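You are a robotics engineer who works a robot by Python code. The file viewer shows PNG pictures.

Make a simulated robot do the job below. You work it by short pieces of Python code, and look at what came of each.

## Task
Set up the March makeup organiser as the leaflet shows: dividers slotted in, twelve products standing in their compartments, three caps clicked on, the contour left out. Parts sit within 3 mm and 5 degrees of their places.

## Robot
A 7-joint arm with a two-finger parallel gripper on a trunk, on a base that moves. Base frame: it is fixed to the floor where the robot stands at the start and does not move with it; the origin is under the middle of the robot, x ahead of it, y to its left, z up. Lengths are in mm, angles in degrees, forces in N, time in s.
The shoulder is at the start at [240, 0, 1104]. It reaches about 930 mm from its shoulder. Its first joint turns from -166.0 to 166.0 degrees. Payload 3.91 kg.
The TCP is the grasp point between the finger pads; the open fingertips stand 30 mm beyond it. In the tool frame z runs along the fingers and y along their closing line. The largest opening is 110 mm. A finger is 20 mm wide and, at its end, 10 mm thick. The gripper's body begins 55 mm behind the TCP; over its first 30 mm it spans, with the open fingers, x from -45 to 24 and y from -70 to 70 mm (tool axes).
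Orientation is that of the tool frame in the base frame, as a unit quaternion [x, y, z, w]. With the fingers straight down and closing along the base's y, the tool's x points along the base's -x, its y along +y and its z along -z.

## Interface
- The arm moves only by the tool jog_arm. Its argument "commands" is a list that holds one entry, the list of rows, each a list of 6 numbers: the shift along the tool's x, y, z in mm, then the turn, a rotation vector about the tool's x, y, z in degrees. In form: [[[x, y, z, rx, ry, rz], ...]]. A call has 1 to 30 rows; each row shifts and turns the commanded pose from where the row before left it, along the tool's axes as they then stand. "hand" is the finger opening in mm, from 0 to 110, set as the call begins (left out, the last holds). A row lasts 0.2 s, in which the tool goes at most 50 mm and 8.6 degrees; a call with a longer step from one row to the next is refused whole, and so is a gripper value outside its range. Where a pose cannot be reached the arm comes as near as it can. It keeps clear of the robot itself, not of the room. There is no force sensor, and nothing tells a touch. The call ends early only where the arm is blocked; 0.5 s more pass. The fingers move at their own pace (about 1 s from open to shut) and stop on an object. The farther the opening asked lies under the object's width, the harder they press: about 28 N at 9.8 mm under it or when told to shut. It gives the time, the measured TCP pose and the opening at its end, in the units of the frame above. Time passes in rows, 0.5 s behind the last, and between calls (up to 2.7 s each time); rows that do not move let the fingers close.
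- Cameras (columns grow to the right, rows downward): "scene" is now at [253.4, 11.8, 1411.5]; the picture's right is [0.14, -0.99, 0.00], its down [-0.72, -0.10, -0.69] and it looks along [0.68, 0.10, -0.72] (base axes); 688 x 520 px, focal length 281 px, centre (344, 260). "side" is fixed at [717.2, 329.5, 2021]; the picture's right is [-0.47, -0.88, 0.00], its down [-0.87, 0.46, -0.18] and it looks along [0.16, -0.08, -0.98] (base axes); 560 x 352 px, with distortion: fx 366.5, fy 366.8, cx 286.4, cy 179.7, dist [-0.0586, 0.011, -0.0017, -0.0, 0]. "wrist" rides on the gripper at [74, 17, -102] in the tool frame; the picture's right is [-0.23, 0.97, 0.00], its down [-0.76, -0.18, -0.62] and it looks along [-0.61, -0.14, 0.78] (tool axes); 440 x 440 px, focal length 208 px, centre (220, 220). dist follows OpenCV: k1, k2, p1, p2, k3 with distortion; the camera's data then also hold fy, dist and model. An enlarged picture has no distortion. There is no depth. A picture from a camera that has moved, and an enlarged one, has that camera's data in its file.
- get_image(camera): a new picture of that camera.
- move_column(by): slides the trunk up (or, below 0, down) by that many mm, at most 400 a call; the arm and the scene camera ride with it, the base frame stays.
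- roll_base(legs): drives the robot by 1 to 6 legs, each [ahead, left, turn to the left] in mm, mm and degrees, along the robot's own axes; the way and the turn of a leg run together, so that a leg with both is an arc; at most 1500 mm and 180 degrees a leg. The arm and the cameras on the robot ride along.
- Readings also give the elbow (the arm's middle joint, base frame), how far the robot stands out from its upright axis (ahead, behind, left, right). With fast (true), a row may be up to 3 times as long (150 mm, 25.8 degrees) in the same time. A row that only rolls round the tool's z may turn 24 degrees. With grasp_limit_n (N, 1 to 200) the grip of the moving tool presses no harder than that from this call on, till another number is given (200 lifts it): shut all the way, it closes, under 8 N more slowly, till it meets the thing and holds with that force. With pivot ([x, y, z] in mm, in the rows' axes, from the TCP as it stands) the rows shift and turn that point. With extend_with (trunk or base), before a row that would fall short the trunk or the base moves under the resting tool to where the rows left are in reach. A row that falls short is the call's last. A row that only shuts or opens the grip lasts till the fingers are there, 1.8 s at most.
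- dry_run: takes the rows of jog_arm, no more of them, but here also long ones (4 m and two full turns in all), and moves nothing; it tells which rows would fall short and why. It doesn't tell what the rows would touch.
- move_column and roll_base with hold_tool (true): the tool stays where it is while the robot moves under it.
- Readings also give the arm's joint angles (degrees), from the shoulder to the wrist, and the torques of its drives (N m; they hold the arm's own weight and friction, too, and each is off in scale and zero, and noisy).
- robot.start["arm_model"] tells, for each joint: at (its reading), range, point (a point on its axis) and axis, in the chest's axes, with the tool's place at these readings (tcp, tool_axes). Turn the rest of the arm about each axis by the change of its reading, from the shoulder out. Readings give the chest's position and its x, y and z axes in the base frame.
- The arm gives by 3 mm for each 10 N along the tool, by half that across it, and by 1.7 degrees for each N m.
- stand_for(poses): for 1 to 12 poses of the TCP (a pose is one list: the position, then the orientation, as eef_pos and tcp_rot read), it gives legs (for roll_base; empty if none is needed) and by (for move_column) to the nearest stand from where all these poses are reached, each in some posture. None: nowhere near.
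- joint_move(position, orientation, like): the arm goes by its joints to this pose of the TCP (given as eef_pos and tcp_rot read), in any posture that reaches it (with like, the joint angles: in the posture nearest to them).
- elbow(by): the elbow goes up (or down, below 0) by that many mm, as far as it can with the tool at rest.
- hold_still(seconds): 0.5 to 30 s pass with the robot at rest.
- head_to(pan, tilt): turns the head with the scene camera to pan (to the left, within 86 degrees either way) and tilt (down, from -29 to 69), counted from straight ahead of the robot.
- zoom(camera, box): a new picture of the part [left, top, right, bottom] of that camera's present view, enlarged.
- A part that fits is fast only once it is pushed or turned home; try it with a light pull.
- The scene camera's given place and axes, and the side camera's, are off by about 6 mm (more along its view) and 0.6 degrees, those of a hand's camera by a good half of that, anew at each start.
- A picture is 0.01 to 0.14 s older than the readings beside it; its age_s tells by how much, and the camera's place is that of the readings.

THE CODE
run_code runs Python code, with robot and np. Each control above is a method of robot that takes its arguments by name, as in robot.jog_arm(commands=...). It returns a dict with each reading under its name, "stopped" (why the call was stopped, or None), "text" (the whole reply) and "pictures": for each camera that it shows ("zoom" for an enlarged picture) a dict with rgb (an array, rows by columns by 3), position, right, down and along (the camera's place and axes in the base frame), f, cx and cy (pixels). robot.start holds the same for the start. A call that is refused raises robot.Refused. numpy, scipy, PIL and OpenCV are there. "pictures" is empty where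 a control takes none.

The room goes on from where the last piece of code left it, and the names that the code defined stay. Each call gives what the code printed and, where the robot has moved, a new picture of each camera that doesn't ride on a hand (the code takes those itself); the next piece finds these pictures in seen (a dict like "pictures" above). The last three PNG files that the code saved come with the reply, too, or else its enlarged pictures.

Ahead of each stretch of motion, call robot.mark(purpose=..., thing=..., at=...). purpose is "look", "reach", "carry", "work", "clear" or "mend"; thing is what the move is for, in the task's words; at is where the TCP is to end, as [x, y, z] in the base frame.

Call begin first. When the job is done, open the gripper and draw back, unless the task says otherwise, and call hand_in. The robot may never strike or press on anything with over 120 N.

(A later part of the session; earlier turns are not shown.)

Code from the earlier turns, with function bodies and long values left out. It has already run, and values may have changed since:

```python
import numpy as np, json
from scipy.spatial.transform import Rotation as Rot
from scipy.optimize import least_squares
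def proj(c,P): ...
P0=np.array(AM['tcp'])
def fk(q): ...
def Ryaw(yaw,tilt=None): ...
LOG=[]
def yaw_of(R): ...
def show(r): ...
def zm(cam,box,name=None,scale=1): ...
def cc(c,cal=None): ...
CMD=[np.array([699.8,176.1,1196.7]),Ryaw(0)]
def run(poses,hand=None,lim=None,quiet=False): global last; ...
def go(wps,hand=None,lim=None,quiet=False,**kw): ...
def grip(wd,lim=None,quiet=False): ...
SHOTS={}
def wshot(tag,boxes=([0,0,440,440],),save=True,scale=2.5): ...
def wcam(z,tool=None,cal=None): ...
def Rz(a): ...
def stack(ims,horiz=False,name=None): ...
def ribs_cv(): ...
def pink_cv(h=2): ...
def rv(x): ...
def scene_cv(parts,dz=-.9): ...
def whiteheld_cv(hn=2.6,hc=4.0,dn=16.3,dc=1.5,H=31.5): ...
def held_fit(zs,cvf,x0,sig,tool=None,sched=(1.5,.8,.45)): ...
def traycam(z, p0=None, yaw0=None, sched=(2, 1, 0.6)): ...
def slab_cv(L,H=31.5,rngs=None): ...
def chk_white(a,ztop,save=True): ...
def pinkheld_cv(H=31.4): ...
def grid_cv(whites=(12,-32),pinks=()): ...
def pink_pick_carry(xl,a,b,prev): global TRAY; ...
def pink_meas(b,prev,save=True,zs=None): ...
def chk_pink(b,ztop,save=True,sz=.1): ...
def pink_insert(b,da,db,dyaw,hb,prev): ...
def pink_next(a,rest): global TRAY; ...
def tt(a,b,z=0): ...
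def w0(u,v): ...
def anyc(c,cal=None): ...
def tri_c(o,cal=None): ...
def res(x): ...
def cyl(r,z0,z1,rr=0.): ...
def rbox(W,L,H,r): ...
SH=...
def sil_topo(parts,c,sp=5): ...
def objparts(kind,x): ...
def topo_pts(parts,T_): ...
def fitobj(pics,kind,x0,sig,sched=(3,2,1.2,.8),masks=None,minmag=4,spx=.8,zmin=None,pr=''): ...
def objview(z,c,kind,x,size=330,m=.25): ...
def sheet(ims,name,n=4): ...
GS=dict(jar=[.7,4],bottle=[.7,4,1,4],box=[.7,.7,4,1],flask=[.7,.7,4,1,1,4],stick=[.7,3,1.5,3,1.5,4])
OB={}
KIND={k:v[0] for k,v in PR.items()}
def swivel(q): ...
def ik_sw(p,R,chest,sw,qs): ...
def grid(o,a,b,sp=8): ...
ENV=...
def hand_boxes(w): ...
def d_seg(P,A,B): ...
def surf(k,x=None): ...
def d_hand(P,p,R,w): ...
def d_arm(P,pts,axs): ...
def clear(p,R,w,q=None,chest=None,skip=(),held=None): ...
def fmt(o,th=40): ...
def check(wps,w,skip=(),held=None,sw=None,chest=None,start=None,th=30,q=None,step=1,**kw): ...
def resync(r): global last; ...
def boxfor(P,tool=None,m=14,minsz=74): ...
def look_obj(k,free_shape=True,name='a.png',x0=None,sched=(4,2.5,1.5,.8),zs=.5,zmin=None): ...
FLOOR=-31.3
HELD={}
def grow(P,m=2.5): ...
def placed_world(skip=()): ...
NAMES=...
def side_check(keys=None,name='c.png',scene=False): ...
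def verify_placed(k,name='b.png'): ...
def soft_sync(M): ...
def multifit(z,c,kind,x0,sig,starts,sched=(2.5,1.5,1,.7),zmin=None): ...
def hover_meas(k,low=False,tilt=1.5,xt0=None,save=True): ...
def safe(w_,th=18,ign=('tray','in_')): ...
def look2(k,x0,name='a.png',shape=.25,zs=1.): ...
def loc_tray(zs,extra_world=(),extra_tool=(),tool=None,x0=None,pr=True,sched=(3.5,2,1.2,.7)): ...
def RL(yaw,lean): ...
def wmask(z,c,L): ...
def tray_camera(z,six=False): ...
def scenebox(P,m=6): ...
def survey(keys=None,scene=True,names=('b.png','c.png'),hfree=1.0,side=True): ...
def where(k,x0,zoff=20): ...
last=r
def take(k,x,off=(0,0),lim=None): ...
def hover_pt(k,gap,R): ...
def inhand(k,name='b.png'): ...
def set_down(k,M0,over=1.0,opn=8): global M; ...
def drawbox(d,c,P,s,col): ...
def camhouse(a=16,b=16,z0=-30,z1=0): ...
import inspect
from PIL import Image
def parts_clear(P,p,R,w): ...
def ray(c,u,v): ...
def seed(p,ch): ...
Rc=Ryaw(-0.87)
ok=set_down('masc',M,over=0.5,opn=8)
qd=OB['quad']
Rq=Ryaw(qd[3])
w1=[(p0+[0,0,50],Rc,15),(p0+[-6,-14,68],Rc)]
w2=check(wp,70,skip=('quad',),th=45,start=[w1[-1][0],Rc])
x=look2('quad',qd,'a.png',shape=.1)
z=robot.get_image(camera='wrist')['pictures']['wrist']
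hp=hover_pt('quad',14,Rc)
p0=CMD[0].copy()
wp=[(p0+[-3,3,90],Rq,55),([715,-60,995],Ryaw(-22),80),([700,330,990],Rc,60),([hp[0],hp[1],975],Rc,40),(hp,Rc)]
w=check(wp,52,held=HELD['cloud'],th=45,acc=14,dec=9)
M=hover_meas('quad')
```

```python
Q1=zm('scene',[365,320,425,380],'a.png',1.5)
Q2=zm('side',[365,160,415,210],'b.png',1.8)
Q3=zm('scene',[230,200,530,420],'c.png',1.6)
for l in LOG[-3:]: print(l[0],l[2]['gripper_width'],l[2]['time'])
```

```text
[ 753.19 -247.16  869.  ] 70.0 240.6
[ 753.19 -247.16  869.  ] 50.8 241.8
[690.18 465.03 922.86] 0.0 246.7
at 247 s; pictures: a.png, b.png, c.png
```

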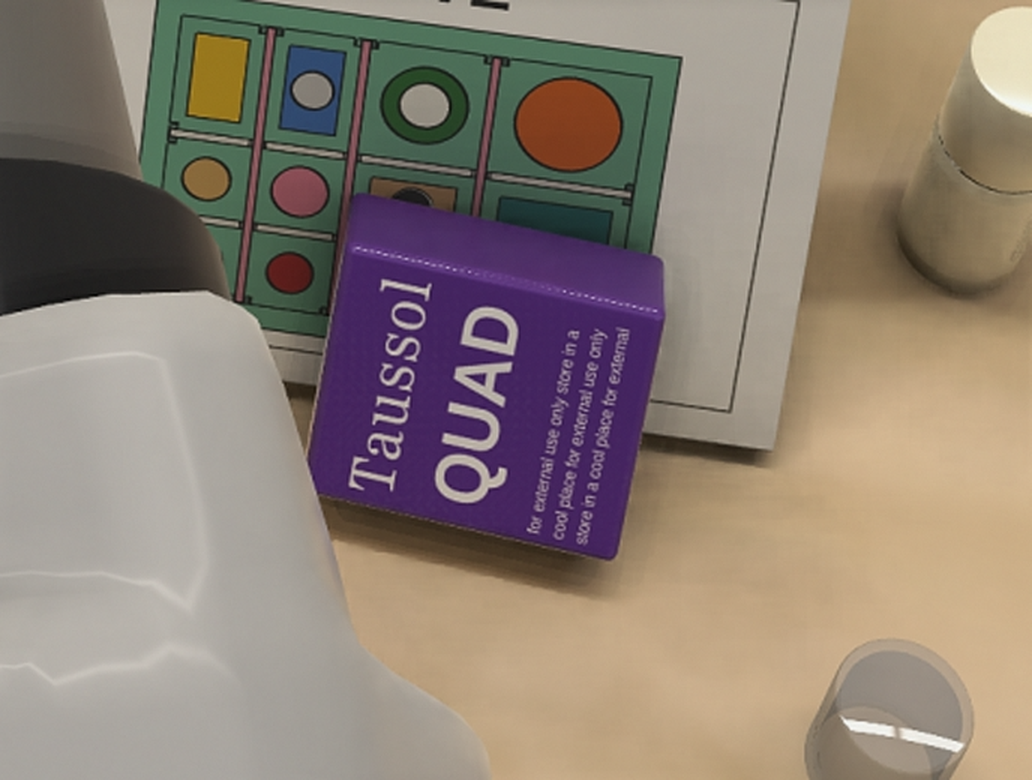

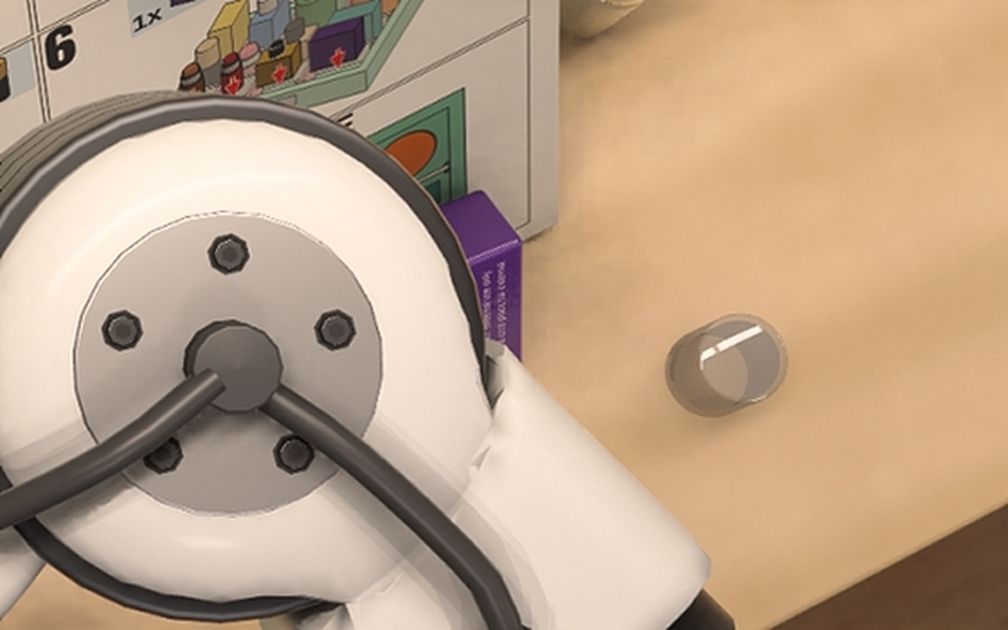

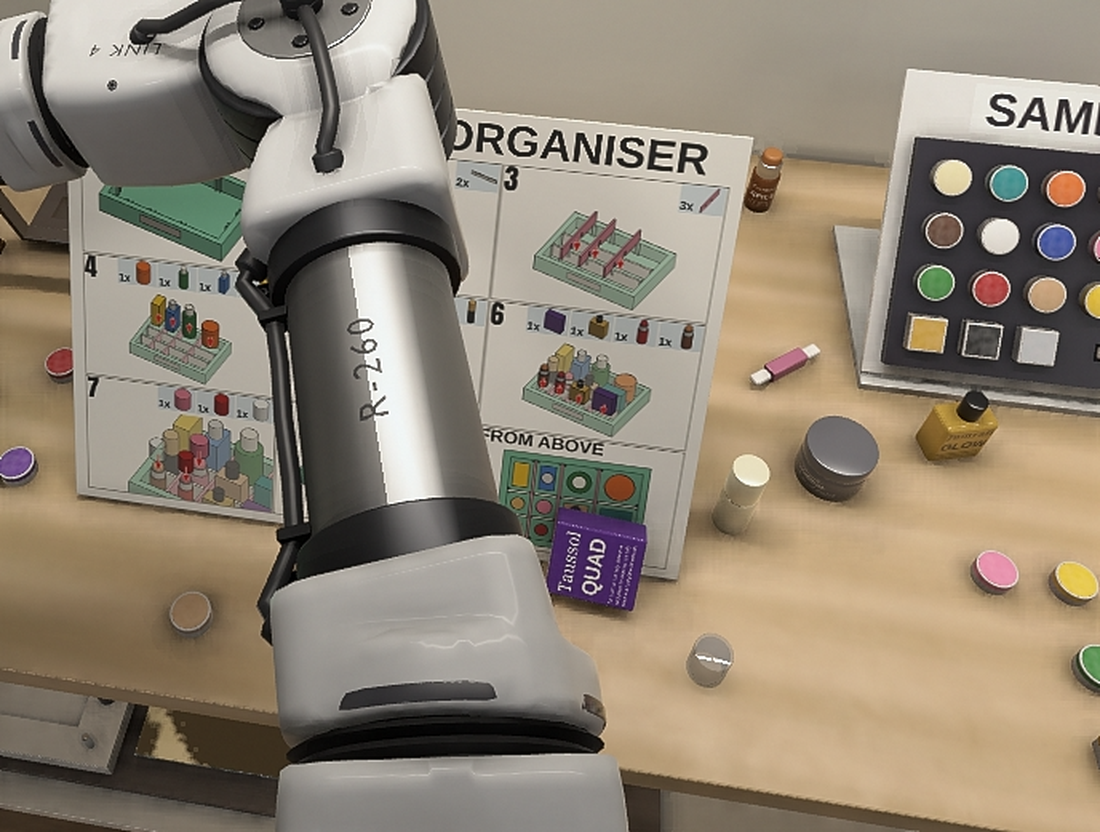

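```python
ks=list(SHOTS);print(ks[-45:])
for l in LOG[-75:]:
    d=l[2];print('%.1f'%d['time'],l[0].round(1),'yaw %.0f'%yaw_of(l[1]),'w',d['gripper_width'])
```

```text
['green_24', 'green_25', 'hov_green_26', 'ver_green_27', 'blue_28', 'blue_29', 'blue_30', 'hov_blue_31', 'hov_blue_32', 'hov_blue_33', 'ver_blue_34', 'sun_35', 'sun_36', 'sun_37', 'hov_sun_38', 'hov_sun_39', 'ver_sun_40', 'teal_41', 'mend_sun', 'wh_43', 'teal_44', 'ih45', 'hov_teal_46', 'hov_teal_47', 'wh_48', 'base_49', 'gap', 'brown_51', 'base_52', 'hov_base_53', 'hov_base_54', 'wh_55', 'cheek_56', 'cheek_57', 'cheek_58', 'hov_cheek_59', 'hov_cheek_60', 'wh_61', 'masc_62', 'masc_63', 'hov_masc_64', 'hov_masc_65', 'wh_66', 'quad_67', 'hov_quad_68']
76.8 [1081.8  -82.3  871. ] yaw -91 w 65.9
77.3 [1083.1  -83.   871. ] yaw -91 w 65.9
78.7 [1083.1  -83.   871. ] yaw -91 w 47.9
83.9 [788.2 463.5 920.1] yaw -91 w 47.9
85.6 [790.  462.5 876. ] yaw -91 w 47.9
86.4 [790.  462.5 876. ] yaw -91 w 56.1
91.3 [1024.4 -164.3  975. ] yaw -91 w 58.1
92.6 [1023.3 -163.8  889. ] yaw -91 w 58.1
93.0 [1023.2 -164.7  889. ] yaw -91 w 58.1
94.4 [1023.2 -164.7  889. ] yaw -91 w 39.2
99.7 [789.2 529.5 938.1] yaw -91 w 38.9
101.3 [788.4 528.5 891.5] yaw -91 w 39.1
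102.5 [788.4 528.5 891.5] yaw -91 w 46.6
107.4 [1080.2  133.5  965. ] yaw 25 w 59.9
109.8 [1082.2  132.3  882. ] yaw 24 w 59.9
110.3 [1081.8  133.7  882. ] yaw 24 w 59.9
111.4 [1081.8  133.7  882. ] yaw 24 w 43.6
116.7 [790.  581.5 931.1] yaw -91 w 43.3
118.0 [791.5 579.7 898.3] yaw -91 w 43.4
118.7 [791.2 580.5 893.7] yaw -91 w 43.4
119.4 [791.2 580.5 893.7] yaw -91 w 51.2
125.0 [ 832.1 -360.4  945. ] yaw -87 w 60.2
126.3 [ 832.  -360.8  884. ] yaw -88 w 60.2
126.9 [ 833.8 -361.3  884. ] yaw -88 w 60.2
128.1 [ 833.8 -361.3  884. ] yaw -88 w 43.3
134.3 [790.6 625.5 935.1] yaw -91 w 43.3
135.6 [787.9 626.5 894.8] yaw -90 w 43.3
136.3 [788.5 626.8 890.7] yaw -90 w 43.3
137.1 [788.5 626.8 890.7] yaw -90 w 51.5
139.4 [ 850.  615. 1010.] yaw -60 w 51.5
150.3 [1124.4  587.4  945. ] yaw 33 w 68.7
154.9 [787.6 626.7 893. ] yaw -90 w 58.3
156.0 [787.6 626.7 893. ] yaw -90 w 43.5
156.8 [790.4 625.8 896. ] yaw -91 w 43.5
157.4 [790.1 625.6 891.7] yaw -91 w 43.5
157.9 [790.1 625.6 891.7] yaw -91 w 53.4
162.5 [1122.9  586.4  945. ] yaw 33 w 53.4
165.0 [1122.9  586.4  879. ] yaw 33 w 68.3
165.7 [1123.8  585.6  879. ] yaw 33 w 68.3
167.0 [1123.8  585.6  879. ] yaw 33 w 51.2
170.2 [ 800.  478. 1030.] yaw -1 w 51.2
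181.0 [732.4 464.4 935.8] yaw -1 w 50.9
182.5 [732.9 463.2 897.3] yaw -1 w 50.9
183.2 [732.9 463.2 891.5] yaw -1 w 50.9
184.0 [732.9 463.2 891.5] yaw -1 w 58.7
189.8 [1120.8 -256.   950. ] yaw -8 w 58.7
191.2 [1123.7 -256.   896. ] yaw -8 w 33.9
191.8 [1124.1 -257.6  894.3] yaw -8 w 33.9
192.5 [1124.1 -257.6  894.3] yaw -8 w 19.1
198.9 [735.2 530.4 948.5] yaw -35 w 19.1
200.3 [735.8 529.9 910.6] yaw -33 w 19.1
201.0 [734.4 529.2 903. ] yaw -33 w 19.1
201.8 [734.4 529.2 903. ] yaw -33 w 27.9
204.0 [ 712.  330. 1000.] yaw -10 w 27.9
210.2 [685.2  21.1 870. ] yaw -1 w 39.8
210.7 [686.8  20.4 868.6] yaw -1 w 39.8
211.5 [686.8  20.4 868.6] yaw -1 w 25.6
213.3 [687.6  20.1 872.2] yaw -1 w 30.4
214.1 [687.6  20.1 872.2] yaw -1 w 21.5
218.5 [736.1 582.5 927.5] yaw -1 w 21.5
220.0 [737.1 583.  884.8] yaw -1 w 21.5
220.7 [737.6 582.9 881.1] yaw -1 w 21.5
221.4 [737.6 582.9 881.1] yaw -1 w 29.4
224.4 [675.5 276.9 940. ] yaw -1 w 29.4
225.9 [675.2 276.4 890. ] yaw -1 w 37.6
226.4 [677.5 276.9 890. ] yaw -1 w 37.6
227.2 [677.5 276.9 890. ] yaw -1 w 22.1
230.6 [736.6 626.3 942.2] yaw -1 w 21.7
232.1 [739.9 625.2 901.8] yaw -1 w 21.7
232.9 [738.6 625.8 895.1] yaw -1 w 21.7
233.7 [738.6 625.8 895.1] yaw -1 w 29.9
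235.2 [732.6 611.8 963.1] yaw -1 w 29.9
240.6 [ 753.2 -247.2  869. ] yaw -35 w 70.0
241.8 [ 753.2 -247.2  869. ] yaw -35 w 50.8
246.7 [690.2 465.  922.9] yaw -1 w 0.0
at 247 s; pictures: none, as the robot has not moved
```

```python
def fitshot(tag,k,drop,dyaw=0,off=(0,0)):
    z=SHOTS[tag][-1];cmd=z['cmd'];c=wcam(z,cmd);kind=KIND[k];x0=OB[k].copy();x0[:3]=cmd[0]+cmd[1]@np.array([off[0],off[1],drop]);x0[3]=yaw_of(cmd[1])+dyaw;x0[4:6]=0;ex=cmd[1][:,0]
    B=multifit(z,c,kind,x0,[3,3,4,2,3,3]+[0]*len(GS[kind]),[(0,0,0),(0,0,-2.5),(0,0,-5),(0,0,2.5),(0,0,5),tuple(2*ex),tuple(-2*ex)]);x=B[0][1]
    print(tag,'w',z['w'],'tool frame',cmd[1].T@(x[:3]-cmd[0]),'yaw',x[3]-x0[3],'tilt',x[4:6],[round(b[0]) for b in B]);return objview(z,c,kind,x,360,.15)
ims=[fitshot('teal_44','teal',80,off=(6,0)),fitshot('ih45','teal',83,off=(6,0)),fitshot('hov_teal_46','teal',85,off=(6,0))];stack(ims,True,'a.png')
ims=[fitshot('blue_30','blue',82),fitshot('hov_blue_31','blue',86),fitshot('hov_blue_32','blue',86)];stack(ims,True,'b.png')
ims=[fitshot('sun_37','sun',84),fitshot('hov_sun_38','sun',84)];stack(ims,True,'c.png')
```

```text
teal_44 w 68.3 tool frame [ 6.28 -1.04 81.12] yaw 0.5558578151155089 tilt [0.22 0.06] [66, 66, 66, 66, 51, 51, 35]
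ih45 w 50.9 tool frame [ 7.22  0.15 86.52] yaw 0.9063540540005475 tilt [0.17 0.5 ] [50, 50, 50, 49, 36, 31, 30]
hov_teal_46 w 50.9 tool frame [ 7.01 -0.21 86.39] yaw -0.2850741584928458 tilt [-0.6   0.02] [52, 52, 52, 47, 32, 32, 31]
blue_30 w 59.9 tool frame [-0.18  1.39 82.82] yaw -0.1456649609169176 tilt [-0.03 -0.13] [117, 117, 117, 117, 117, 90, 67]
hov_blue_31 w 43.3 tool frame [ 0.6  -0.01 88.58] yaw 0.15919270422706688 tilt [ 0.85 -0.29] [78, 77, 62, 60, 60, 53, 48]
hov_blue_32 w 43.3 tool frame [ 0.69  0.03 88.38] yaw 0.2469663274366667 tilt [ 0.78 -0.29] [87, 86, 86, 85, 69, 68, 44]
sun_37 w 60.2 tool frame [-3.08  1.52 86.69] yaw -1.0340360411833984 tilt [-1.49  0.19] [56, 54, 54, 54, 53, 53, 46]
hov_sun_38 w 43.3 tool frame [-0.21 -0.23 85.53] yaw -1.069046023579915 tilt [-0.05  0.23] [37, 37, 36, 36, 30, 29, 25]
at 247 s; pictures: a.png, b.png, c.png
```

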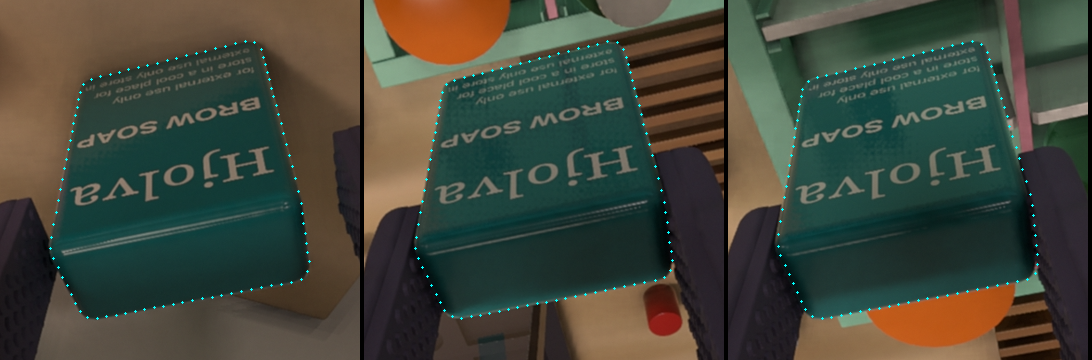

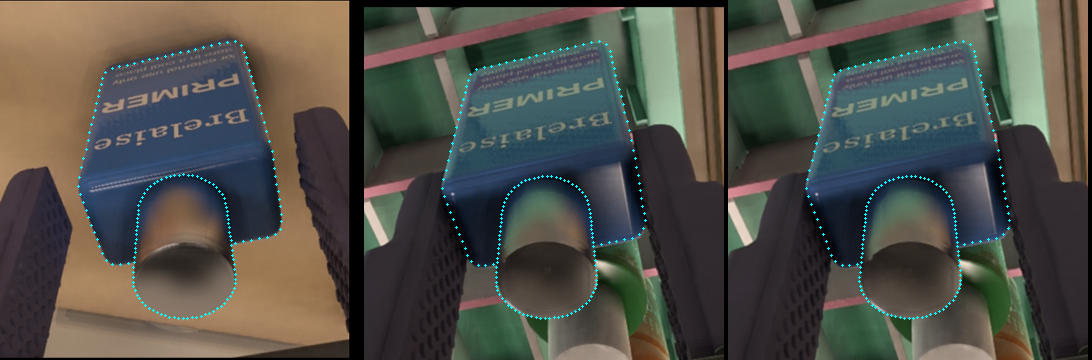

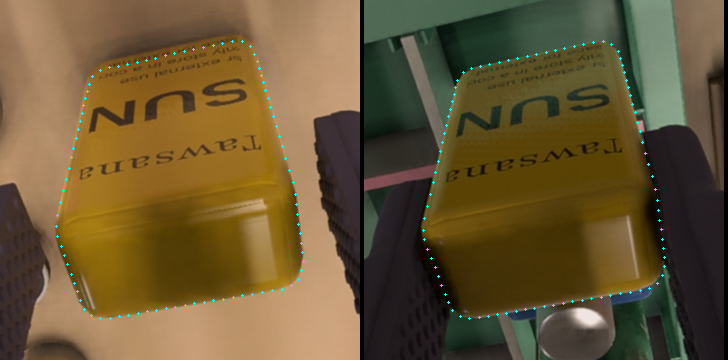

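```python
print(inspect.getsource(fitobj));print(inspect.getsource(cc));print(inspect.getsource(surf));print(SH['box'],GS['box'])
c1=cc(Q1);c2=cc(Q2)
W_,T_,H_=52,22,58
# label face is -x of the box; seen from the label, right = -y
loc=np.array([[-11,-26,58],[-11,-26,0],[-11,26,0],[-11,26,58],[11,-26,58],[11,-26,0]],float)
uv=np.array([[351,248],[664,312],[615,563],[305,490],[355,193],[666,258]])/1.5
loc2=np.array([[11,-26,0],[-11,-26,0]],float);uv2=np.array([[487,187],[524,241]])/1.8
def Rof(x): return rv([x[4],x[5],0])@Rz(x[3])
allc=np.array([[a,b,c_] for a in(-11,11) for b in(-26,26) for c_ in(0,58)],float)
def res(x):
    P=loc@Rof(x).T+x[:3];P2=loc2@Rof(x).T+x[:3];A=allc@Rof(x).T+x[:3];zz=np.sort(A[:,2])[:2]
    return np.r_[(proj(c1,P)-uv).ravel(),(proj(c2,P2)-uv2).ravel()*.3,(zz-799.4)*2]
s=least_squares(res,[735,-70,830,40,-90,0]);xq=np.r_[s.x,OB['quad'][6:]];print(s.x,np.abs(s.fun).max());print(Rof(xq).round(2));print((allc@Rof(xq).T+xq[:3]).round(1))
stack([objview(Q1,c1,'box',xq,560,.2),objview(Q2,c2,'box',xq,560,.2)],True,'a.png')
L=ENV['leaflet'];print(L.min(0),L.max(0),len(L))
```

```text
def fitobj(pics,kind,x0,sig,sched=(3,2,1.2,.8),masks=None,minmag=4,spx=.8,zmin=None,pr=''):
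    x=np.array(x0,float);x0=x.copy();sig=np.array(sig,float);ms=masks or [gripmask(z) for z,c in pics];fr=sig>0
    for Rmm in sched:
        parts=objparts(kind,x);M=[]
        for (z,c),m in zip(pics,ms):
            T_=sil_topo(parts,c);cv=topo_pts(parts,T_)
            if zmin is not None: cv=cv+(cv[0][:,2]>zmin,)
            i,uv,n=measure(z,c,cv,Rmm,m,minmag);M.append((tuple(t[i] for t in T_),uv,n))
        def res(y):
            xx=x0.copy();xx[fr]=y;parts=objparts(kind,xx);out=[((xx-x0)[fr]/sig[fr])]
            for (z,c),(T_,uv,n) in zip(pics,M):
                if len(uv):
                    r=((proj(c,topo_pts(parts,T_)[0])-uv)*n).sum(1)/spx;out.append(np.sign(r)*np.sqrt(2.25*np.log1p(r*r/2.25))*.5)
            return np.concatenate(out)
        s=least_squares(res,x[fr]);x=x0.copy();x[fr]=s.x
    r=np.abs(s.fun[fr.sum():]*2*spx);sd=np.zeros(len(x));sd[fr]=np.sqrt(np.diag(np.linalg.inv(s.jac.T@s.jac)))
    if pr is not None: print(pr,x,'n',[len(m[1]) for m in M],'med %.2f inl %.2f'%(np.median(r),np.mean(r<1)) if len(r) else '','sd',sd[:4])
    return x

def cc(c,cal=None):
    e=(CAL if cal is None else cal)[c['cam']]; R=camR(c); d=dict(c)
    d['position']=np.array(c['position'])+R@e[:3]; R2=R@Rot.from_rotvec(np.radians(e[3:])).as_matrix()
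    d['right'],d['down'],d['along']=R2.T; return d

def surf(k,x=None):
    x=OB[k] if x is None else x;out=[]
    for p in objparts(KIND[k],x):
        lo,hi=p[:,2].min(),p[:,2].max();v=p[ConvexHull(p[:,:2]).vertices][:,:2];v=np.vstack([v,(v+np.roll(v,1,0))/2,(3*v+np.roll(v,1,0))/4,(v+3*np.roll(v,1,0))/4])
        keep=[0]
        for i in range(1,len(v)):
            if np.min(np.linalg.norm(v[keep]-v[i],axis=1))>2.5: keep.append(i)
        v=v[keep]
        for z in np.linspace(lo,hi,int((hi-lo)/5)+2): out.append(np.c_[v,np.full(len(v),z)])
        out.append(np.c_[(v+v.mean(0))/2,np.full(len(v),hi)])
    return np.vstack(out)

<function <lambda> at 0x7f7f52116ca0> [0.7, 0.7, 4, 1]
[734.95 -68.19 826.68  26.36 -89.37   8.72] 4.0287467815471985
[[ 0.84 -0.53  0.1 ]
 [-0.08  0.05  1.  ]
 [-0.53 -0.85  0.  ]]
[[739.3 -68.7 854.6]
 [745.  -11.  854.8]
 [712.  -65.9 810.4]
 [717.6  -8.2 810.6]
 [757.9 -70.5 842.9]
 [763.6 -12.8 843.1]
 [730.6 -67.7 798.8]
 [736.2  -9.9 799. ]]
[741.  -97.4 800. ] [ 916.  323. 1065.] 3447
at 247 s; pictures: a.png
```

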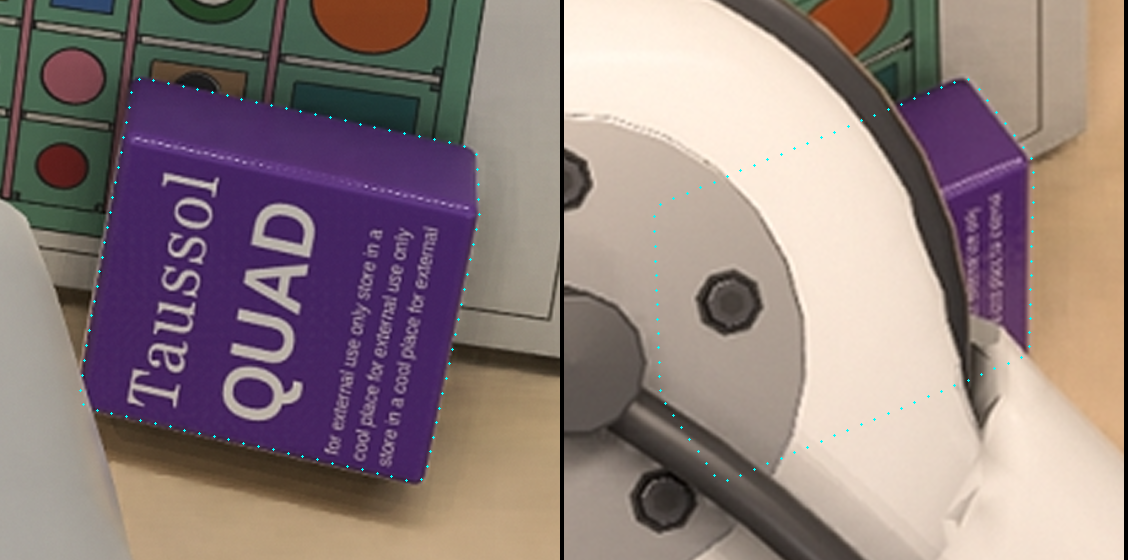

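```python
z=robot.get_image(camera='scene')['pictures']['scene'];z['cam']='scene';c=cc(z)
PANS={}
for n,(u,v) in dict(tealpan=(339.5,362),beigepan=(281.5,363.5),purplepan=(234,323.5)).items():
    if n=='tealpan':
        zz=SHOTS['cheek_56'][0];cw=wcam(zz,zz['cmd']);cw.update(f=208,cx=220,cy=220);d=ray(cw,296,165);p=cw['position']+d*(812-cw['position'][2])/d[2]
    else:
        d=ray(c,u,v);p=c['position']+d*(812-c['position'][2])/d[2]
    PANS[n]=p;th=np.linspace(0,2*np.pi,24);ENV[n]=np.vstack([np.c_[p[0]+r*np.cos(th),p[1]+r*np.sin(th),0*th+zz_] for r in(7,14) for zz_ in(803,813)])
print(PANS)
def x_of(p,R,shape):
    zb=R[:,2];ax=np.cross([0,0,1],zb);an=np.degrees(np.arctan2(np.linalg.norm(ax),zb[2]));t=ax/max(np.linalg.norm(ax),1e-9)*an
    Y=rv([t[0],t[1],0]).T@R;return np.r_[p,np.degrees(np.arctan2(Y[1,0],Y[0,0])),t[0],t[1],shape]
g=[np.linspace(-11,11,7),np.linspace(-26,26,14),np.linspace(0,58,15)];G=np.array(np.meshgrid(*g)).reshape(3,-1).T
QS=G[(np.abs(G[:,0])>10.9)|(np.abs(G[:,1])>25.9)|(G[:,2]<.1)|(G[:,2]>57.9)]
def boxcloud(x): return QS@Rof(x).T+x[:3]
ENV['quad']=boxcloud(xq)
gx,gy=np.meshgrid(np.arange(622,745,6.),np.arange(-150,415,6.));TABLE=np.c_[gx.ravel(),gy.ravel(),np.full(gx.size,799.7)]
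ch=np.array(last['chest position']);q0=np.array(last['joint angles'])
for name,p,R in [('pick1',[730,-39,846],Ryaw(-5.7)),('set1 90',[690,290,840],RL(90,32)),('set1 75',[690,290,840],RL(75,32)),('set1 90 y340',[690,330,840],RL(90,32)),('pick2',[655,310,847],RL(0,45)),('pick2 -15',[655,310,847],RL(-15,45)),('pick2 y350',[660,350,847],RL(0,45)),('final',[690,444,869],RL(-90.87,-45))]:
    for sw in (5,25):
        q,e=ik_sw(np.array(p,float),R,ch,sw,q0);print(name,sw,q.round(),round(e,1),R[:,2].round(2),fmt(clear(p,R,60,q,ch,skip=('quad',)),30),'table %.0f'%d_hand(TABLE,np.array(p,float),R,60).min())
```

```text
{'tealpan': array([694.4 ,  82.21, 812.  ]), 'beigepan': array([672.84, 218.82, 812.  ]), 'purplepan': array([760.24, 373.44, 812.  ])}
pick1 5 [ -28.   83. -156.  103. -131.   46.  -85.] 0.0 [ 0.  0. -1.] {'hand-leaflet': 6} table 16
pick1 25 [ -35.  100. -165.  103. -124.   28.  -82.] 0.0 [ 0.  0. -1.] {'hand-leaflet': 6} table 16
set1 90 5 [ -67.   81. -161.  102. -142.   12. -138.] 0.0 [ 0.    0.53 -0.85] {'hand-leaflet': 18} table 10
set1 90 25 [ -76.   97. -170.  102. -145.   -4. -125.] 0.0 [ 0.    0.53 -0.85] {'hand-leaflet': 18} table 10
set1 75 5 [ -69.   81. -163.  105. -157.   17. -112.] 0.0 [ 0.14  0.51 -0.85] {'hand-leaflet': 18} table 10
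set1 75 25 [ -77.   97. -171.  105. -164.    3.  -93.] 0.0 [ 0.14  0.51 -0.85] {'hand-leaflet': 18} table 10
set1 90 y340 5 [ -75.   80. -160.   98. -143.   12. -133.] 0.0 [ 0.    0.53 -0.85] {'hand-purplepan': 22, 'hand-leaflet': 23} table 10
set1 90 y340 25 [ -83.   96. -169.   98. -145.   -4. -120.] 0.0 [ 0.    0.53 -0.85] {'hand-purplepan': 22, 'hand-leaflet': 23} table 10
pick2 5 [-116.   74.   16.  220.    8.   68.  -18.] 0.0 [ 0.71  0.   -0.71] {} table 19
pick2 25 [-116.   95. -174.  104. -159.   65.    3.] 0.0 [ 0.71  0.   -0.71] {} table 19
pick2 -15 5 [  59.  -83. -161.  226.   18.   75.   -7.] 0.0 [ 0.68 -0.18 -0.71] {} table 19
pick2 -15 25 [-119.   94. -172.   98. -146.   68.   13.] 0.0 [ 0.68 -0.18 -0.71] {} table 19
pick2 y350 5 [-121.   74.   19.  226.   10.   67.  -20.] 0.0 [ 0.71  0.   -0.71] {'hand-tray': 24} table 19
pick2 y350 25 [-120.   94. -172.   97. -156.   63.    0.] 0.0 [ 0.71  0.   -0.71] {'hand-tray': 24} table 19
final 5 [ -88.   80. -157.   90. -153.    2.   61.] 0.0 [ 0.01  0.71 -0.71] {'hand-in_teal': -6, 'hand-tray': 3} table 60
final 25 [ -95.   96. -168.   90. -165.  -11.   86.] 0.0 [ 0.01  0.71 -0.71] {'hand-in_teal': -6, 'hand-tray': 3} table 60
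at 247 s; pictures: none, as the robot has not moved
```

```python
for name,p,R,w_ in [('pick1',[730,-39,846],Ryaw(-5.7),72),('set1 90',[690,290,840],RL(90,32),70),('set1 75',[690,290,840],RL(75,32),70),('set1 60',[690,290,840],RL(60,32),70),('set1 90 y340',[690,330,840],RL(90,32),70),('pick2',[655,310,847],RL(0,45),40),('pick2 -15',[655,310,847],RL(-15,45),40),('pick2 -30',[655,325,847],RL(-30,45),40),('pick2 y350',[660,350,847],RL(0,45),40),('final',[690,444,869],RL(-90.87,-45),26)]:
    for sw in (5,25):
        p=np.array(p,float);W=p-205*R[:,2];s0=seed(W,ch)
        best=None
        for d5 in (0,-40,40):
          for d7 in (0,90,-90):
            q,e=ik_sw(p,R,ch,sw,s0+[0,0,0,10,d5,0,d7])
            if e<1 and q[5]>0 and -140<q[2]<-40 and 0<q[3]<170 and (best is None or abs(q[6])<abs(best[6])): best=q
        q=best
        print(name,sw,None if q is None else q.round(),R[:,2].round(2),fmt(clear(p,R,w_,q,ch,skip=('quad',)),30),'table %.0f'%d_hand(TABLE,p,R,w_).min())
```

```text
pick1 5 None [ 0.  0. -1.] {'hand-leaflet': 6, 'hand-clearcap': 28} table 16
pick1 25 None [ 0.  0. -1.] {'hand-leaflet': 6, 'hand-clearcap': 28} table 16
set1 90 5 None [ 0.    0.53 -0.85] {'hand-leaflet': 14} table 10
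set1 90 25 None [ 0.    0.53 -0.85] {'hand-leaflet': 14} table 10
set1 75 5 None [ 0.14  0.51 -0.85] {'hand-leaflet': 13} table 10
set1 75 25 None [ 0.14  0.51 -0.85] {'hand-leaflet': 13} table 10
set1 60 5 None [ 0.26  0.46 -0.85] {'hand-leaflet': 14} table 10
set1 60 25 None [ 0.26  0.46 -0.85] {'hand-leaflet': 14} table 10
set1 90 y340 5 None [ 0.    0.53 -0.85] {'hand-purplepan': 18, 'hand-leaflet': 20} table 10
set1 90 y340 25 None [ 0.    0.53 -0.85] {'hand-purplepan': 18, 'hand-leaflet': 20} table 10
pick2 5 None [ 0.71  0.   -0.71] {} table 19
pick2 25 None [ 0.71  0.   -0.71] {} table 19
pick2 -15 5 None [ 0.68 -0.18 -0.71] {} table 19
pick2 -15 25 None [ 0.68 -0.18 -0.71] {} table 19
pick2 -30 5 None [ 0.61 -0.35 -0.71] {} table 19
pick2 -30 25 None [ 0.61 -0.35 -0.71] {} table 19
pick2 y350 5 None [ 0.71  0.   -0.71] {} table 19
pick2 y350 25 None [ 0.71  0.   -0.71] {} table 19
final 5 None [ 0.01  0.71 -0.71] {'hand-tray': 3, 'hand-in_teal': 3} table 60
final 25 None [ 0.01  0.71 -0.71] {'hand-tray': 3, 'hand-in_teal': 3} table 60
at 247 s; pictures: none, as the robot has not moved
```

```python
import types
used={}
for n,f in list(globals().items()):
    if isinstance(f,types.FunctionType) and f.__globals__ is globals():
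        names=set();stk=[f.__code__]
        while stk:
            co=stk.pop();names|=set(co.co_names);stk+=[k for k in co.co_consts if isinstance(k,types.CodeType)]
        for m in names:
            if m in globals() and not callable(globals()[m]) and not isinstance(globals()[m],types.ModuleType): used.setdefault(m,[]).append(n)
print({k:v[:4] for k,v in used.items()})
```

```text
{'robot': ['zm', 'run', 'dry', 'wshot'], 'P0': ['fk'], 'q0': ['fk'], 'AX': ['fk'], 'R0': ['fk'], 'PT': ['fk'], 'CAL': ['cc', 'wcam'], 'c2': ['res'], 'uv2': ['res'], 'loc': ['res', 'pink_meas', 'pink_next'], 'loc2': ['res'], 'uv': ['res'], 'c1': ['res'], 'allc': ['res'], 'CMD': ['plan', 'rows_of', 'run', 'grip'], 'last': ['run', 'simq', 'wshot', 'pink_pick_carry'], 'LOG': ['run'], 'SHOTS': ['wshot', 'pink_meas', 'look_obj', 'hover_meas'], 'MR': ['wcam', 'resync', 'camhouse'], 'MP': ['wcam', 'resync', 'camhouse'], 'I3': ['fres', 'gripmask', 'loc_tray'], 'FL': ['fres'], 'full': ['fres', 'rect_local', 'cyl', 'surf'], 'FP': ['fres'], 'x': ['fit', 'fitobj', 'ik_sw'], 'TRAY': ['tp', 'pink_pick_carry', 'pink_next'], 'TCV': ['scene_cv', 'traycam', 'grid_cv'], 'pS': ['traycam'], 'WB': ['pink_meas', 'pink_next'], 'TRUE_TRAY': ['tt', 'loc_tray', 'set_down', 'side_check'], 'W0': ['w0'], 'TH': ['cyl'], '_o': ['rbox'], 'SH': ['objparts'], 'ez': ['swivel'], 'ENV': ['clear', 'take', 'set_down'], 'KIND': ['surf', 'look_obj', 'placed_world', 'hover_meas'], 'OB': ['surf', 'look_obj', 'hover_meas', 'set_down'], 'GS': ['look_obj', 'hover_meas', 'verify_placed', 'side_check'], 'HELD': ['take', 'hover_pt', 'hover_meas', 'set_down'], 'TGT': ['hover_pt', 'hover_meas', 'set_down', 'verify_placed'], 'GRID': ['loc_tray', 'hover_meas', 'side_check', 'tray_camera'], 'PLACED': ['placed_world', 'set_down', 'verify_placed',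 'side_check'], 'TB4': ['hover_meas', 'verify_placed', 'where'], 'NAMES': ['set_down'], 'M': ['set_down', 'verify_placed'], 'FLOOR': ['set_down', 'verify_placed', 'survey'], 'TA': ['survey'], 'TB': ['survey'], 'QS': ['boxcloud']}
at 247 s; pictures: none, as the robot has not moved
```

```python
am=robot.start['arm_model'];q0=np.array(am['at']);R0=np.array(am['tool_axes']).T;print(P0,am['tcp'])
qn=np.array(last['joint angles']);Pf,Rf,_,_=fk(qn);print(Pf+ch,last['eef_pos'],np.degrees(Rot.from_matrix(Rf@CMD[1].T).as_rotvec()))
def ikbest(p,R,sw,ch):
    p=np.array(p,float);s0=seed(p-205*R[:,2],ch);best=None
    for d5 in (0,-40,40):
        for d7 in (0,90,-90):
            q,e=ik_sw(p,R,ch,sw,s0+[0,0,0,10,d5,0,d7])
            if e<1 and q[5]>0 and -140<q[2]<-40 and 0<q[3]<170 and (best is None or abs(q[6])<abs(best[6])): best=q
    return best
for name,p,R,w_ in [('pick1',[730,-39,846],Ryaw(-5.7),72),('set1 90',[690,290,840],RL(90,32),70),('set1 75',[690,290,840],RL(75,32),70),('set1 60',[690,290,840],RL(60,32),70),('set1 90 y340',[690,330,840],RL(90,32),70),('pick2',[655,310,847],RL(0,45),40),('pick2 -15',[655,310,847],RL(-15,45),40),('pick2 -30',[655,325,847],RL(-30,45),40),('pick2 y350',[660,350,847],RL(0,45),40),('final',[690,444,869],RL(-90.87,-45),26)]:
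    for sw in (5,25):
        q=ikbest(p,R,sw,ch)
        print(name,sw,None if q is None else q.round(),R[:,2].round(2),fmt(clear(p,R,w_,q,ch,skip=('quad',)),30))
```

```text
[ 365.7 -151.    37.5] [365.7, -151.0, 37.5]
[688.73 464.77 922.01] [688.5, 465.0, 923.7] [0.04 0.25 0.16]
pick1 5 [  76.   88. -108.  133. -104.   79. -116.] [ 0.  0. -1.] {'hand-leaflet': 6, 'hand-clearcap': 28}
pick1 25 [  69.  105. -117.  133.  -97.   61. -112.] [ 0.  0. -1.] {'hand-leaflet': 6, 'hand-clearcap': 28}
set1 90 5 [  37.   85. -113.  131. -115.   45. -169.] [ 0.    0.53 -0.85] {'hand-leaflet': 14}
set1 90 25 [  28.  101. -122.  131. -118.   28. -155.] [ 0.    0.53 -0.85] {'hand-leaflet': 14}
set1 75 5 [  35.   85. -114.  135. -130.   49. -143.] [ 0.14  0.51 -0.85] {'hand-leaflet': 13}
set1 75 25 [  27.  101. -123.  135. -137.   36. -124.] [ 0.14  0.51 -0.85] {'hand-leaflet': 13}
set1 60 5 [  32.   85. -116.  137. -141.   58. -120.] [ 0.26  0.46 -0.85] {'hand-leaflet': 14}
set1 60 25 [  23.  101. -123.  137. -145.   46. -101.] [ 0.26  0.46 -0.85] {'hand-leaflet': 14}
set1 90 y340 5 [  29.   85. -112.  128. -116.   45. -164.] [ 0.    0.53 -0.85] {'hand-purplepan': 18, 'hand-leaflet': 20}
set1 90 y340 25 [  21.  101. -121.  128. -118.   29. -150.] [ 0.    0.53 -0.85] {'hand-purplepan': 18, 'hand-leaflet': 20}
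pick2 5 [  -2.   83. -117.  133. -143.  110.  -41.] [ 0.71  0.   -0.71] {}
pick2 25 [ -12.   99. -126.  133. -132.   98.  -28.] [ 0.71  0.   -0.71] {}
pick2 -15 5 [  -6.   83. -115.  127. -132.  115.  -29.] [ 0.68 -0.18 -0.71] {}
pick2 -15 25 [ -15.   99. -124.  127. -119.  101.  -18.] [ 0.68 -0.18 -0.71] {}
pick2 -30 5 [ -11.   83. -112.  118. -120.  118.  -18.] [ 0.61 -0.35 -0.71] {}
pick2 -30 25 [ -19.   98. -122.  118. -108.  102.  -11.] [ 0.61 -0.35 -0.71] {}
pick2 y350 5 [  -7.   83. -115.  127. -141.  109.  -43.] [ 0.71  0.   -0.71] {}
pick2 y350 25 [ -16.   99. -124.  127. -129.   96.  -30.] [ 0.71  0.   -0.71] {}
final 5 [  16.   84. -109.  119. -126.   34.   30.] [ 0.01  0.71 -0.71] {'hand-tray': 3, 'hand-in_teal': 3}
final 25 [   9.  100. -120.  119. -138.   21.   55.] [ 0.01  0.71 -0.71] {'hand-tray': 3, 'hand-in_teal': 3}
at 247 s; pictures: none, as the robot has not moved
```

```python
R1=Ryaw(-5.7)
wp=[([695,380,955],Ryaw(-2),50),([718,40,950],R1,60),([729,-39,935],R1,25),([729,-39,902],R1)]
w=check(wp,74,th=45);assert safe(w,12)
robot.mark(purpose='mend',thing=NAMES['quad'],at=[730.,-39.,846.])
go(wp,hand=74,acc=16,dec=9)
def boxfit(x0,sig,name='a.png',extra=(),zmin=None,starts=None,pr=''):
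    z=wshot('q_%d'%len(SHOTS),list(extra)+[boxfor(np.vstack(objparts('box',x0)),m=22)],save=False);zs=z;z=z[-1];c=wcam(z,CMD)
    B=multifit(z,c,'box',x0,list(sig)+[0]*4,starts or [(0,0,0),(2.5,0,0),(-2.5,0,0),(0,2.5,0),(0,-2.5,0),(0,0,2.5),(0,0,-2.5),(0,0,-5)],zmin=zmin);x=B[0][1]
    print(pr,x[:6],'delta',(x-x0)[:6],[round(b[0]) for b in B]);print('   axes',Rof(x).T.round(3).tolist(),'in tool',CMD[1].T@(x[:3]+Rof(x)@[0,0,29]-CMD[0]),'lowest %.1f'%boxcloud(x)[:,2].min())
    if name: objview(z,c,'box',x,560,.15).save(name)
    return (x,zs) if extra else x
x=boxfit(xq,[3,3,1,3,.7,3])
z=robot.get_image(camera='wrist')['pictures']['wrist'];Image.fromarray(z['rgb']).resize((880,880)).save('b.png')
```

```text
15 rows; sw 13 ikerr 0.0 qmin [  -8.   98. -103.   98.  -93.   75. -116.] qmax [ 77. 102. -95. 138. -83.  79. -73.] {'hand-quad': 19, 'hand-in_teal': 26, 'hand-leaflet': 33, 'hand-in_base': 34}
t 250.2 p [729.6 -41.9 904.3] yaw -5.50 tilt [-0.22  0.13] w 73.8 stopped None
   q [75.1, 101.3, -103.7, 134.9, -91.3, 72.5, -116.1] elbow [521.6, -314.7, 1219.0] base [155.6, 22.4, -0.4] chest [298.6, 20.2, 1155.2] tq [-0.61, 13.28, 6.94, -1.11, -0.09, -0.13, 0.02]
   meas-cmd [ 0.6 -2.9  2.3] [-0.22  0.13  0.2 ]
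 [735.72 -66.01 823.89  28.67 -89.07   8.69] delta [ 0.77  2.18 -2.8   2.31  0.3  -0.04] [70, 69, 66, 66, 64, 53, 38, 33]
   axes [[0.823, -0.075, -0.563], [-0.559, 0.062, -0.827], [0.097, 0.995, 0.009]] in tool [-9.3   2.79 77.86] lowest 796.2
at 250 s; pictures: scene, side, a.png, b.png
```

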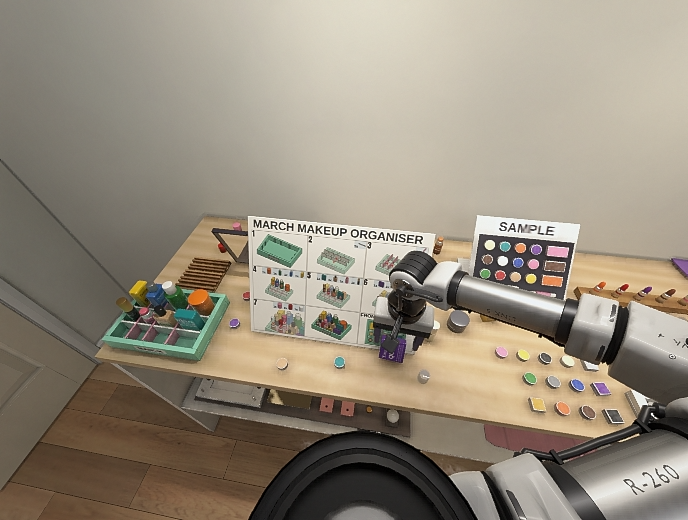

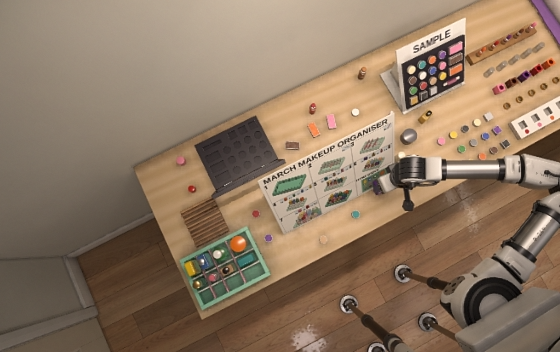

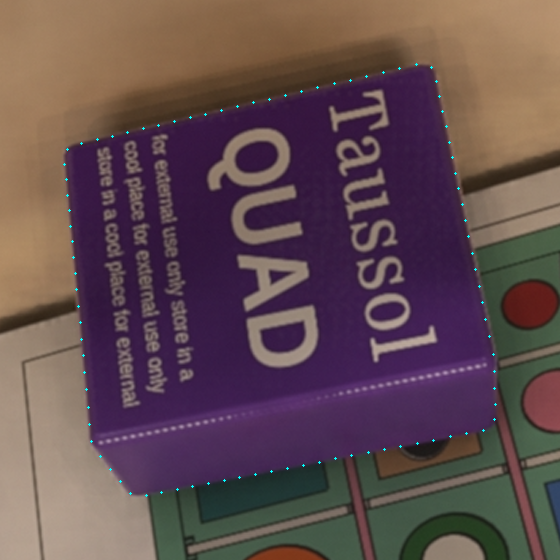

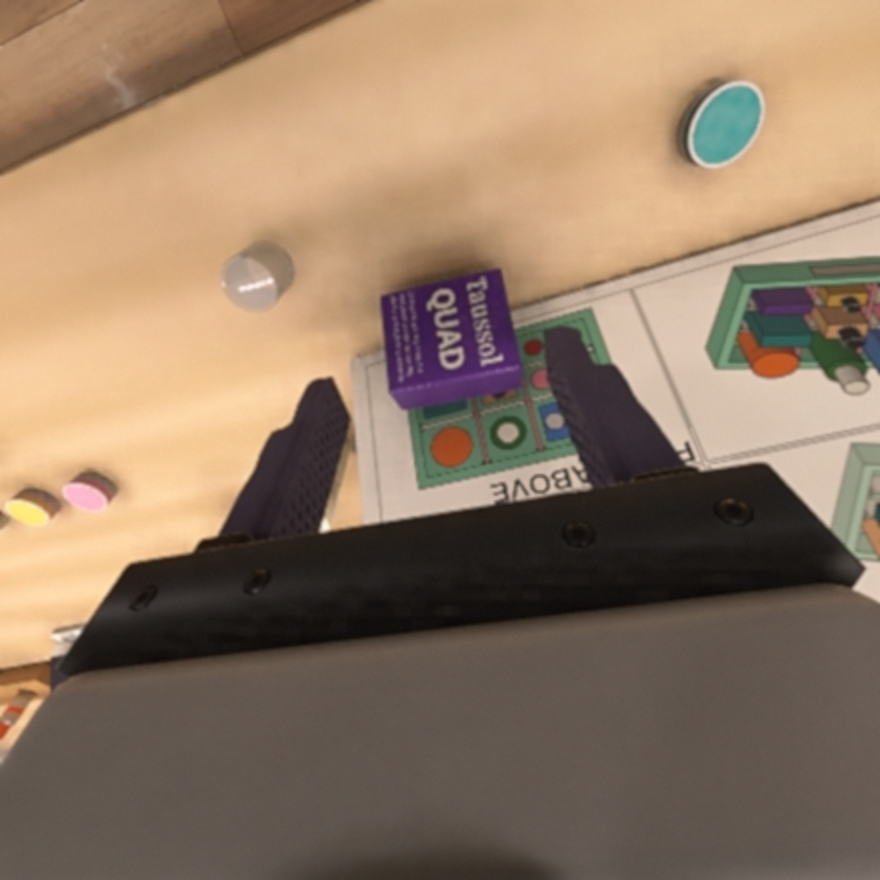

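```python
xq=x.copy();cen=xq[:3]+Rof(xq)@[0,0,29];R1=Ryaw(-5.6)
p=cen+R1@[8.5,0,0];p[2]=843
go([(p+[0,0,35],R1,8),(p,R1)],v=22,acc=10,dec=6)
x=boxfit(xq,[3,3,2,2,.5,2])
z=robot.get_image(camera='wrist')['pictures']['wrist'];Image.fromarray(z['rgb']).resize((880,880)).save('b.png')
```

```text
t 251.8 p [730.1 -36.  844.9] yaw -5.62 tilt [-0.22  0.13] w 73.8 stopped None
   q [72.0, 96.2, -112.0, 132.5, -100.4, 69.8, -113.5] elbow [539.3, -310.0, 1182.1] base [155.5, 22.4, -0.4] chest [298.1, 20.9, 1155.0] tq [-0.84, 12.89, 6.03, 0.13, 0.01, -0.03, 0.06]
   meas-cmd [0.02 0.32 1.9 ] [-0.22  0.13 -0.02]
 [734.52 -68.1  824.32  28.41 -88.75   7.62] delta [-1.2  -2.09  0.43 -0.26  0.33 -1.06] [57, 56, 56, 55, 54, 50, 42, 23]
   axes [[0.833, -0.063, -0.549], [-0.546, 0.06, -0.836], [0.086, 0.996, 0.016]] in tool [-7.17 -2.21 18.21] lowest 796.6
at 252 s; pictures: scene, side, a.png, b.png
```

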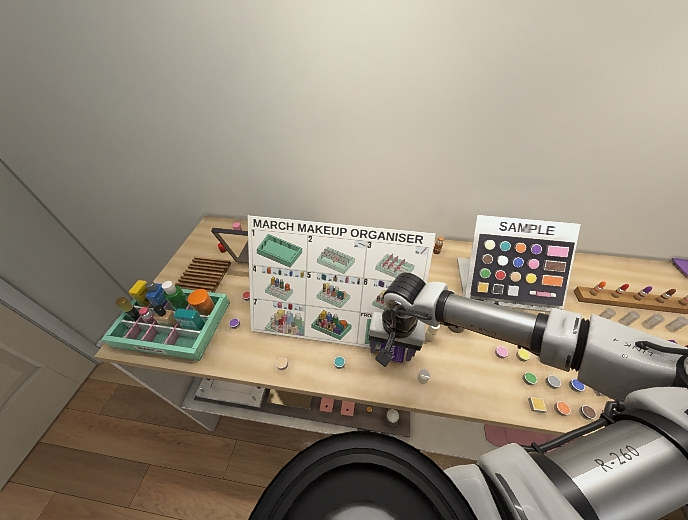

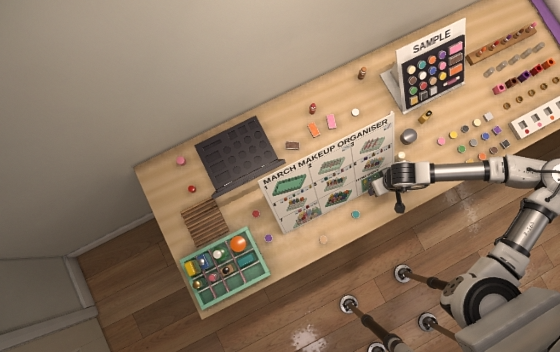

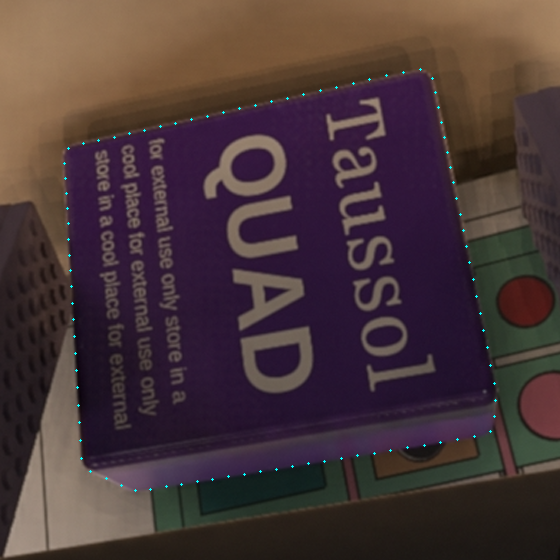

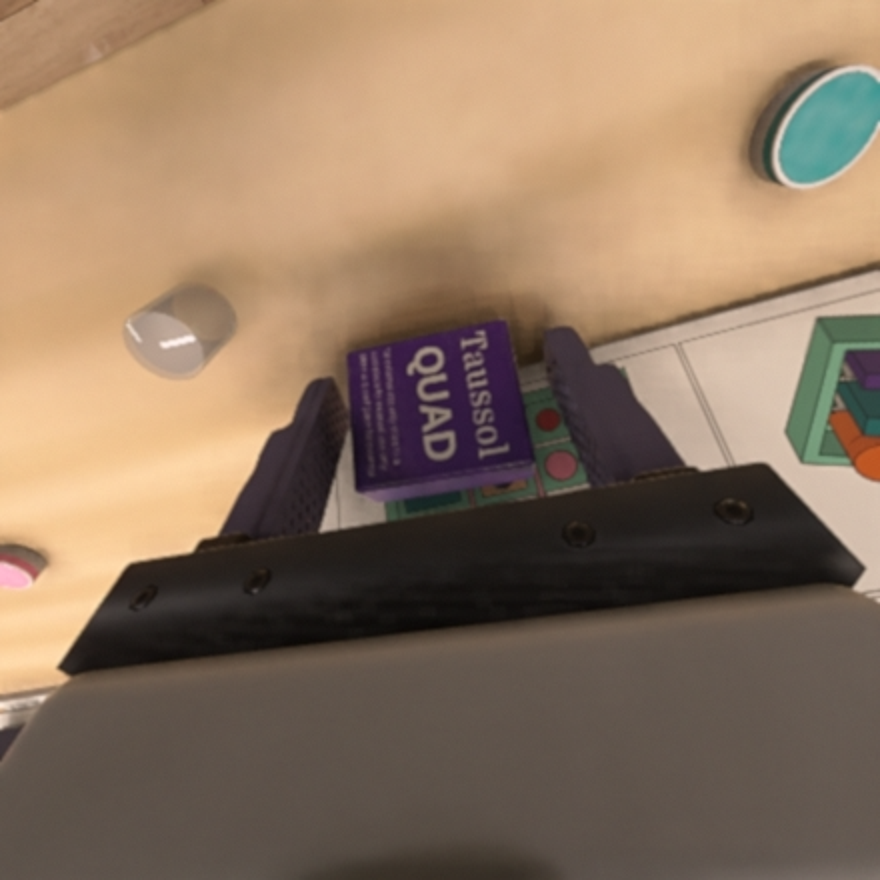

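```python
xq=x.copy()
run([(CMD[0]+CMD[1]@[-.8,-2.0,0],CMD[1].copy())],quiet=True)
grip(0)
x=boxfit(xq,[3,3,2,2,.5,2],name='a.png',pr='gripped')
def hold(x):
    global QT
    QT=(CMD[1].T@(x[:3]-CMD[0]),CMD[1].T@Rof(x))
def held_x(p=None,R=None):
    p=CMD[0] if p is None else p;R=CMD[1] if R is None else R
    return x_of(p+R@QT[0],R@QT[1],OB['quad'][6:])
hold(x);ENV.pop('quad',None)
p=CMD[0].copy()
go([(p+[-3,0,12],R1,6),(p+[-14,6,27],R1)],v=10,acc=5,dec=5)
x=boxfit(held_x(),[3,3,3,3,1,3],name='b.png',pr='lifted')
```

```text
t 253.7 p [729.6 -37.4 845. ] yaw -5.62 tilt [-0.11  0.12] w 57.4 stopped None
   q [72.3, 96.3, -112.0, 132.4, -100.3, 69.7, -113.9] elbow [538.8, -311.3, 1182.2] base [155.6, 22.4, -0.4] chest [298.2, 20.9, 1155.0] tq [-0.22, 12.8, 6.02, 0.38, 0.09, -0.07, -0.03]
   meas-cmd [-1.08  0.98  2.  ] [-0.11  0.12 -0.02]
gripped [738.84 -67.62 813.64  27.07 -89.05   8.28] delta [  4.33   0.48 -10.67  -1.34  -0.3    0.66] [43, 39, 39, 39, 39, 39, 39, 39]
   axes [[0.841, -0.073, -0.536], [-0.533, 0.058, -0.844], [0.093, 0.996, 0.01]] in tool [-10.84   0.7   29.07] lowest 785.8
t 255.2 p [718.3 -32.2 872. ] yaw -5.62 tilt [-0.22  0.13] w 57.4 stopped None
   q [73.8, 98.9, -108.7, 136.2, -97.3, 70.9, -112.5] elbow [525.4, -316.4, 1198.2] base [155.6, 22.4, -0.4] chest [298.2, 21.0, 1155.0] tq [-0.99, 13.31, 6.52, -0.18, 0.13, 0.01, 0.02]
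   meas-cmd [1.62 0.18 2.  ] [-0.22  0.13 -0.02]
lifted [725.91 -60.71 839.67  27.35 -89.54   8.9 ] delta [ 1.07  0.92 -0.98  0.28 -0.49  0.62] [49, 49, 49, 49, 49, 49, 45, 40]
   axes [[0.834, -0.083, -0.545], [-0.542, 0.054, -0.838], [0.099, 0.995, 0.0]] in tool [-11.99   1.71  30.32] lowest 811.9
at 255 s; pictures: scene, side, a.png, b.png
```

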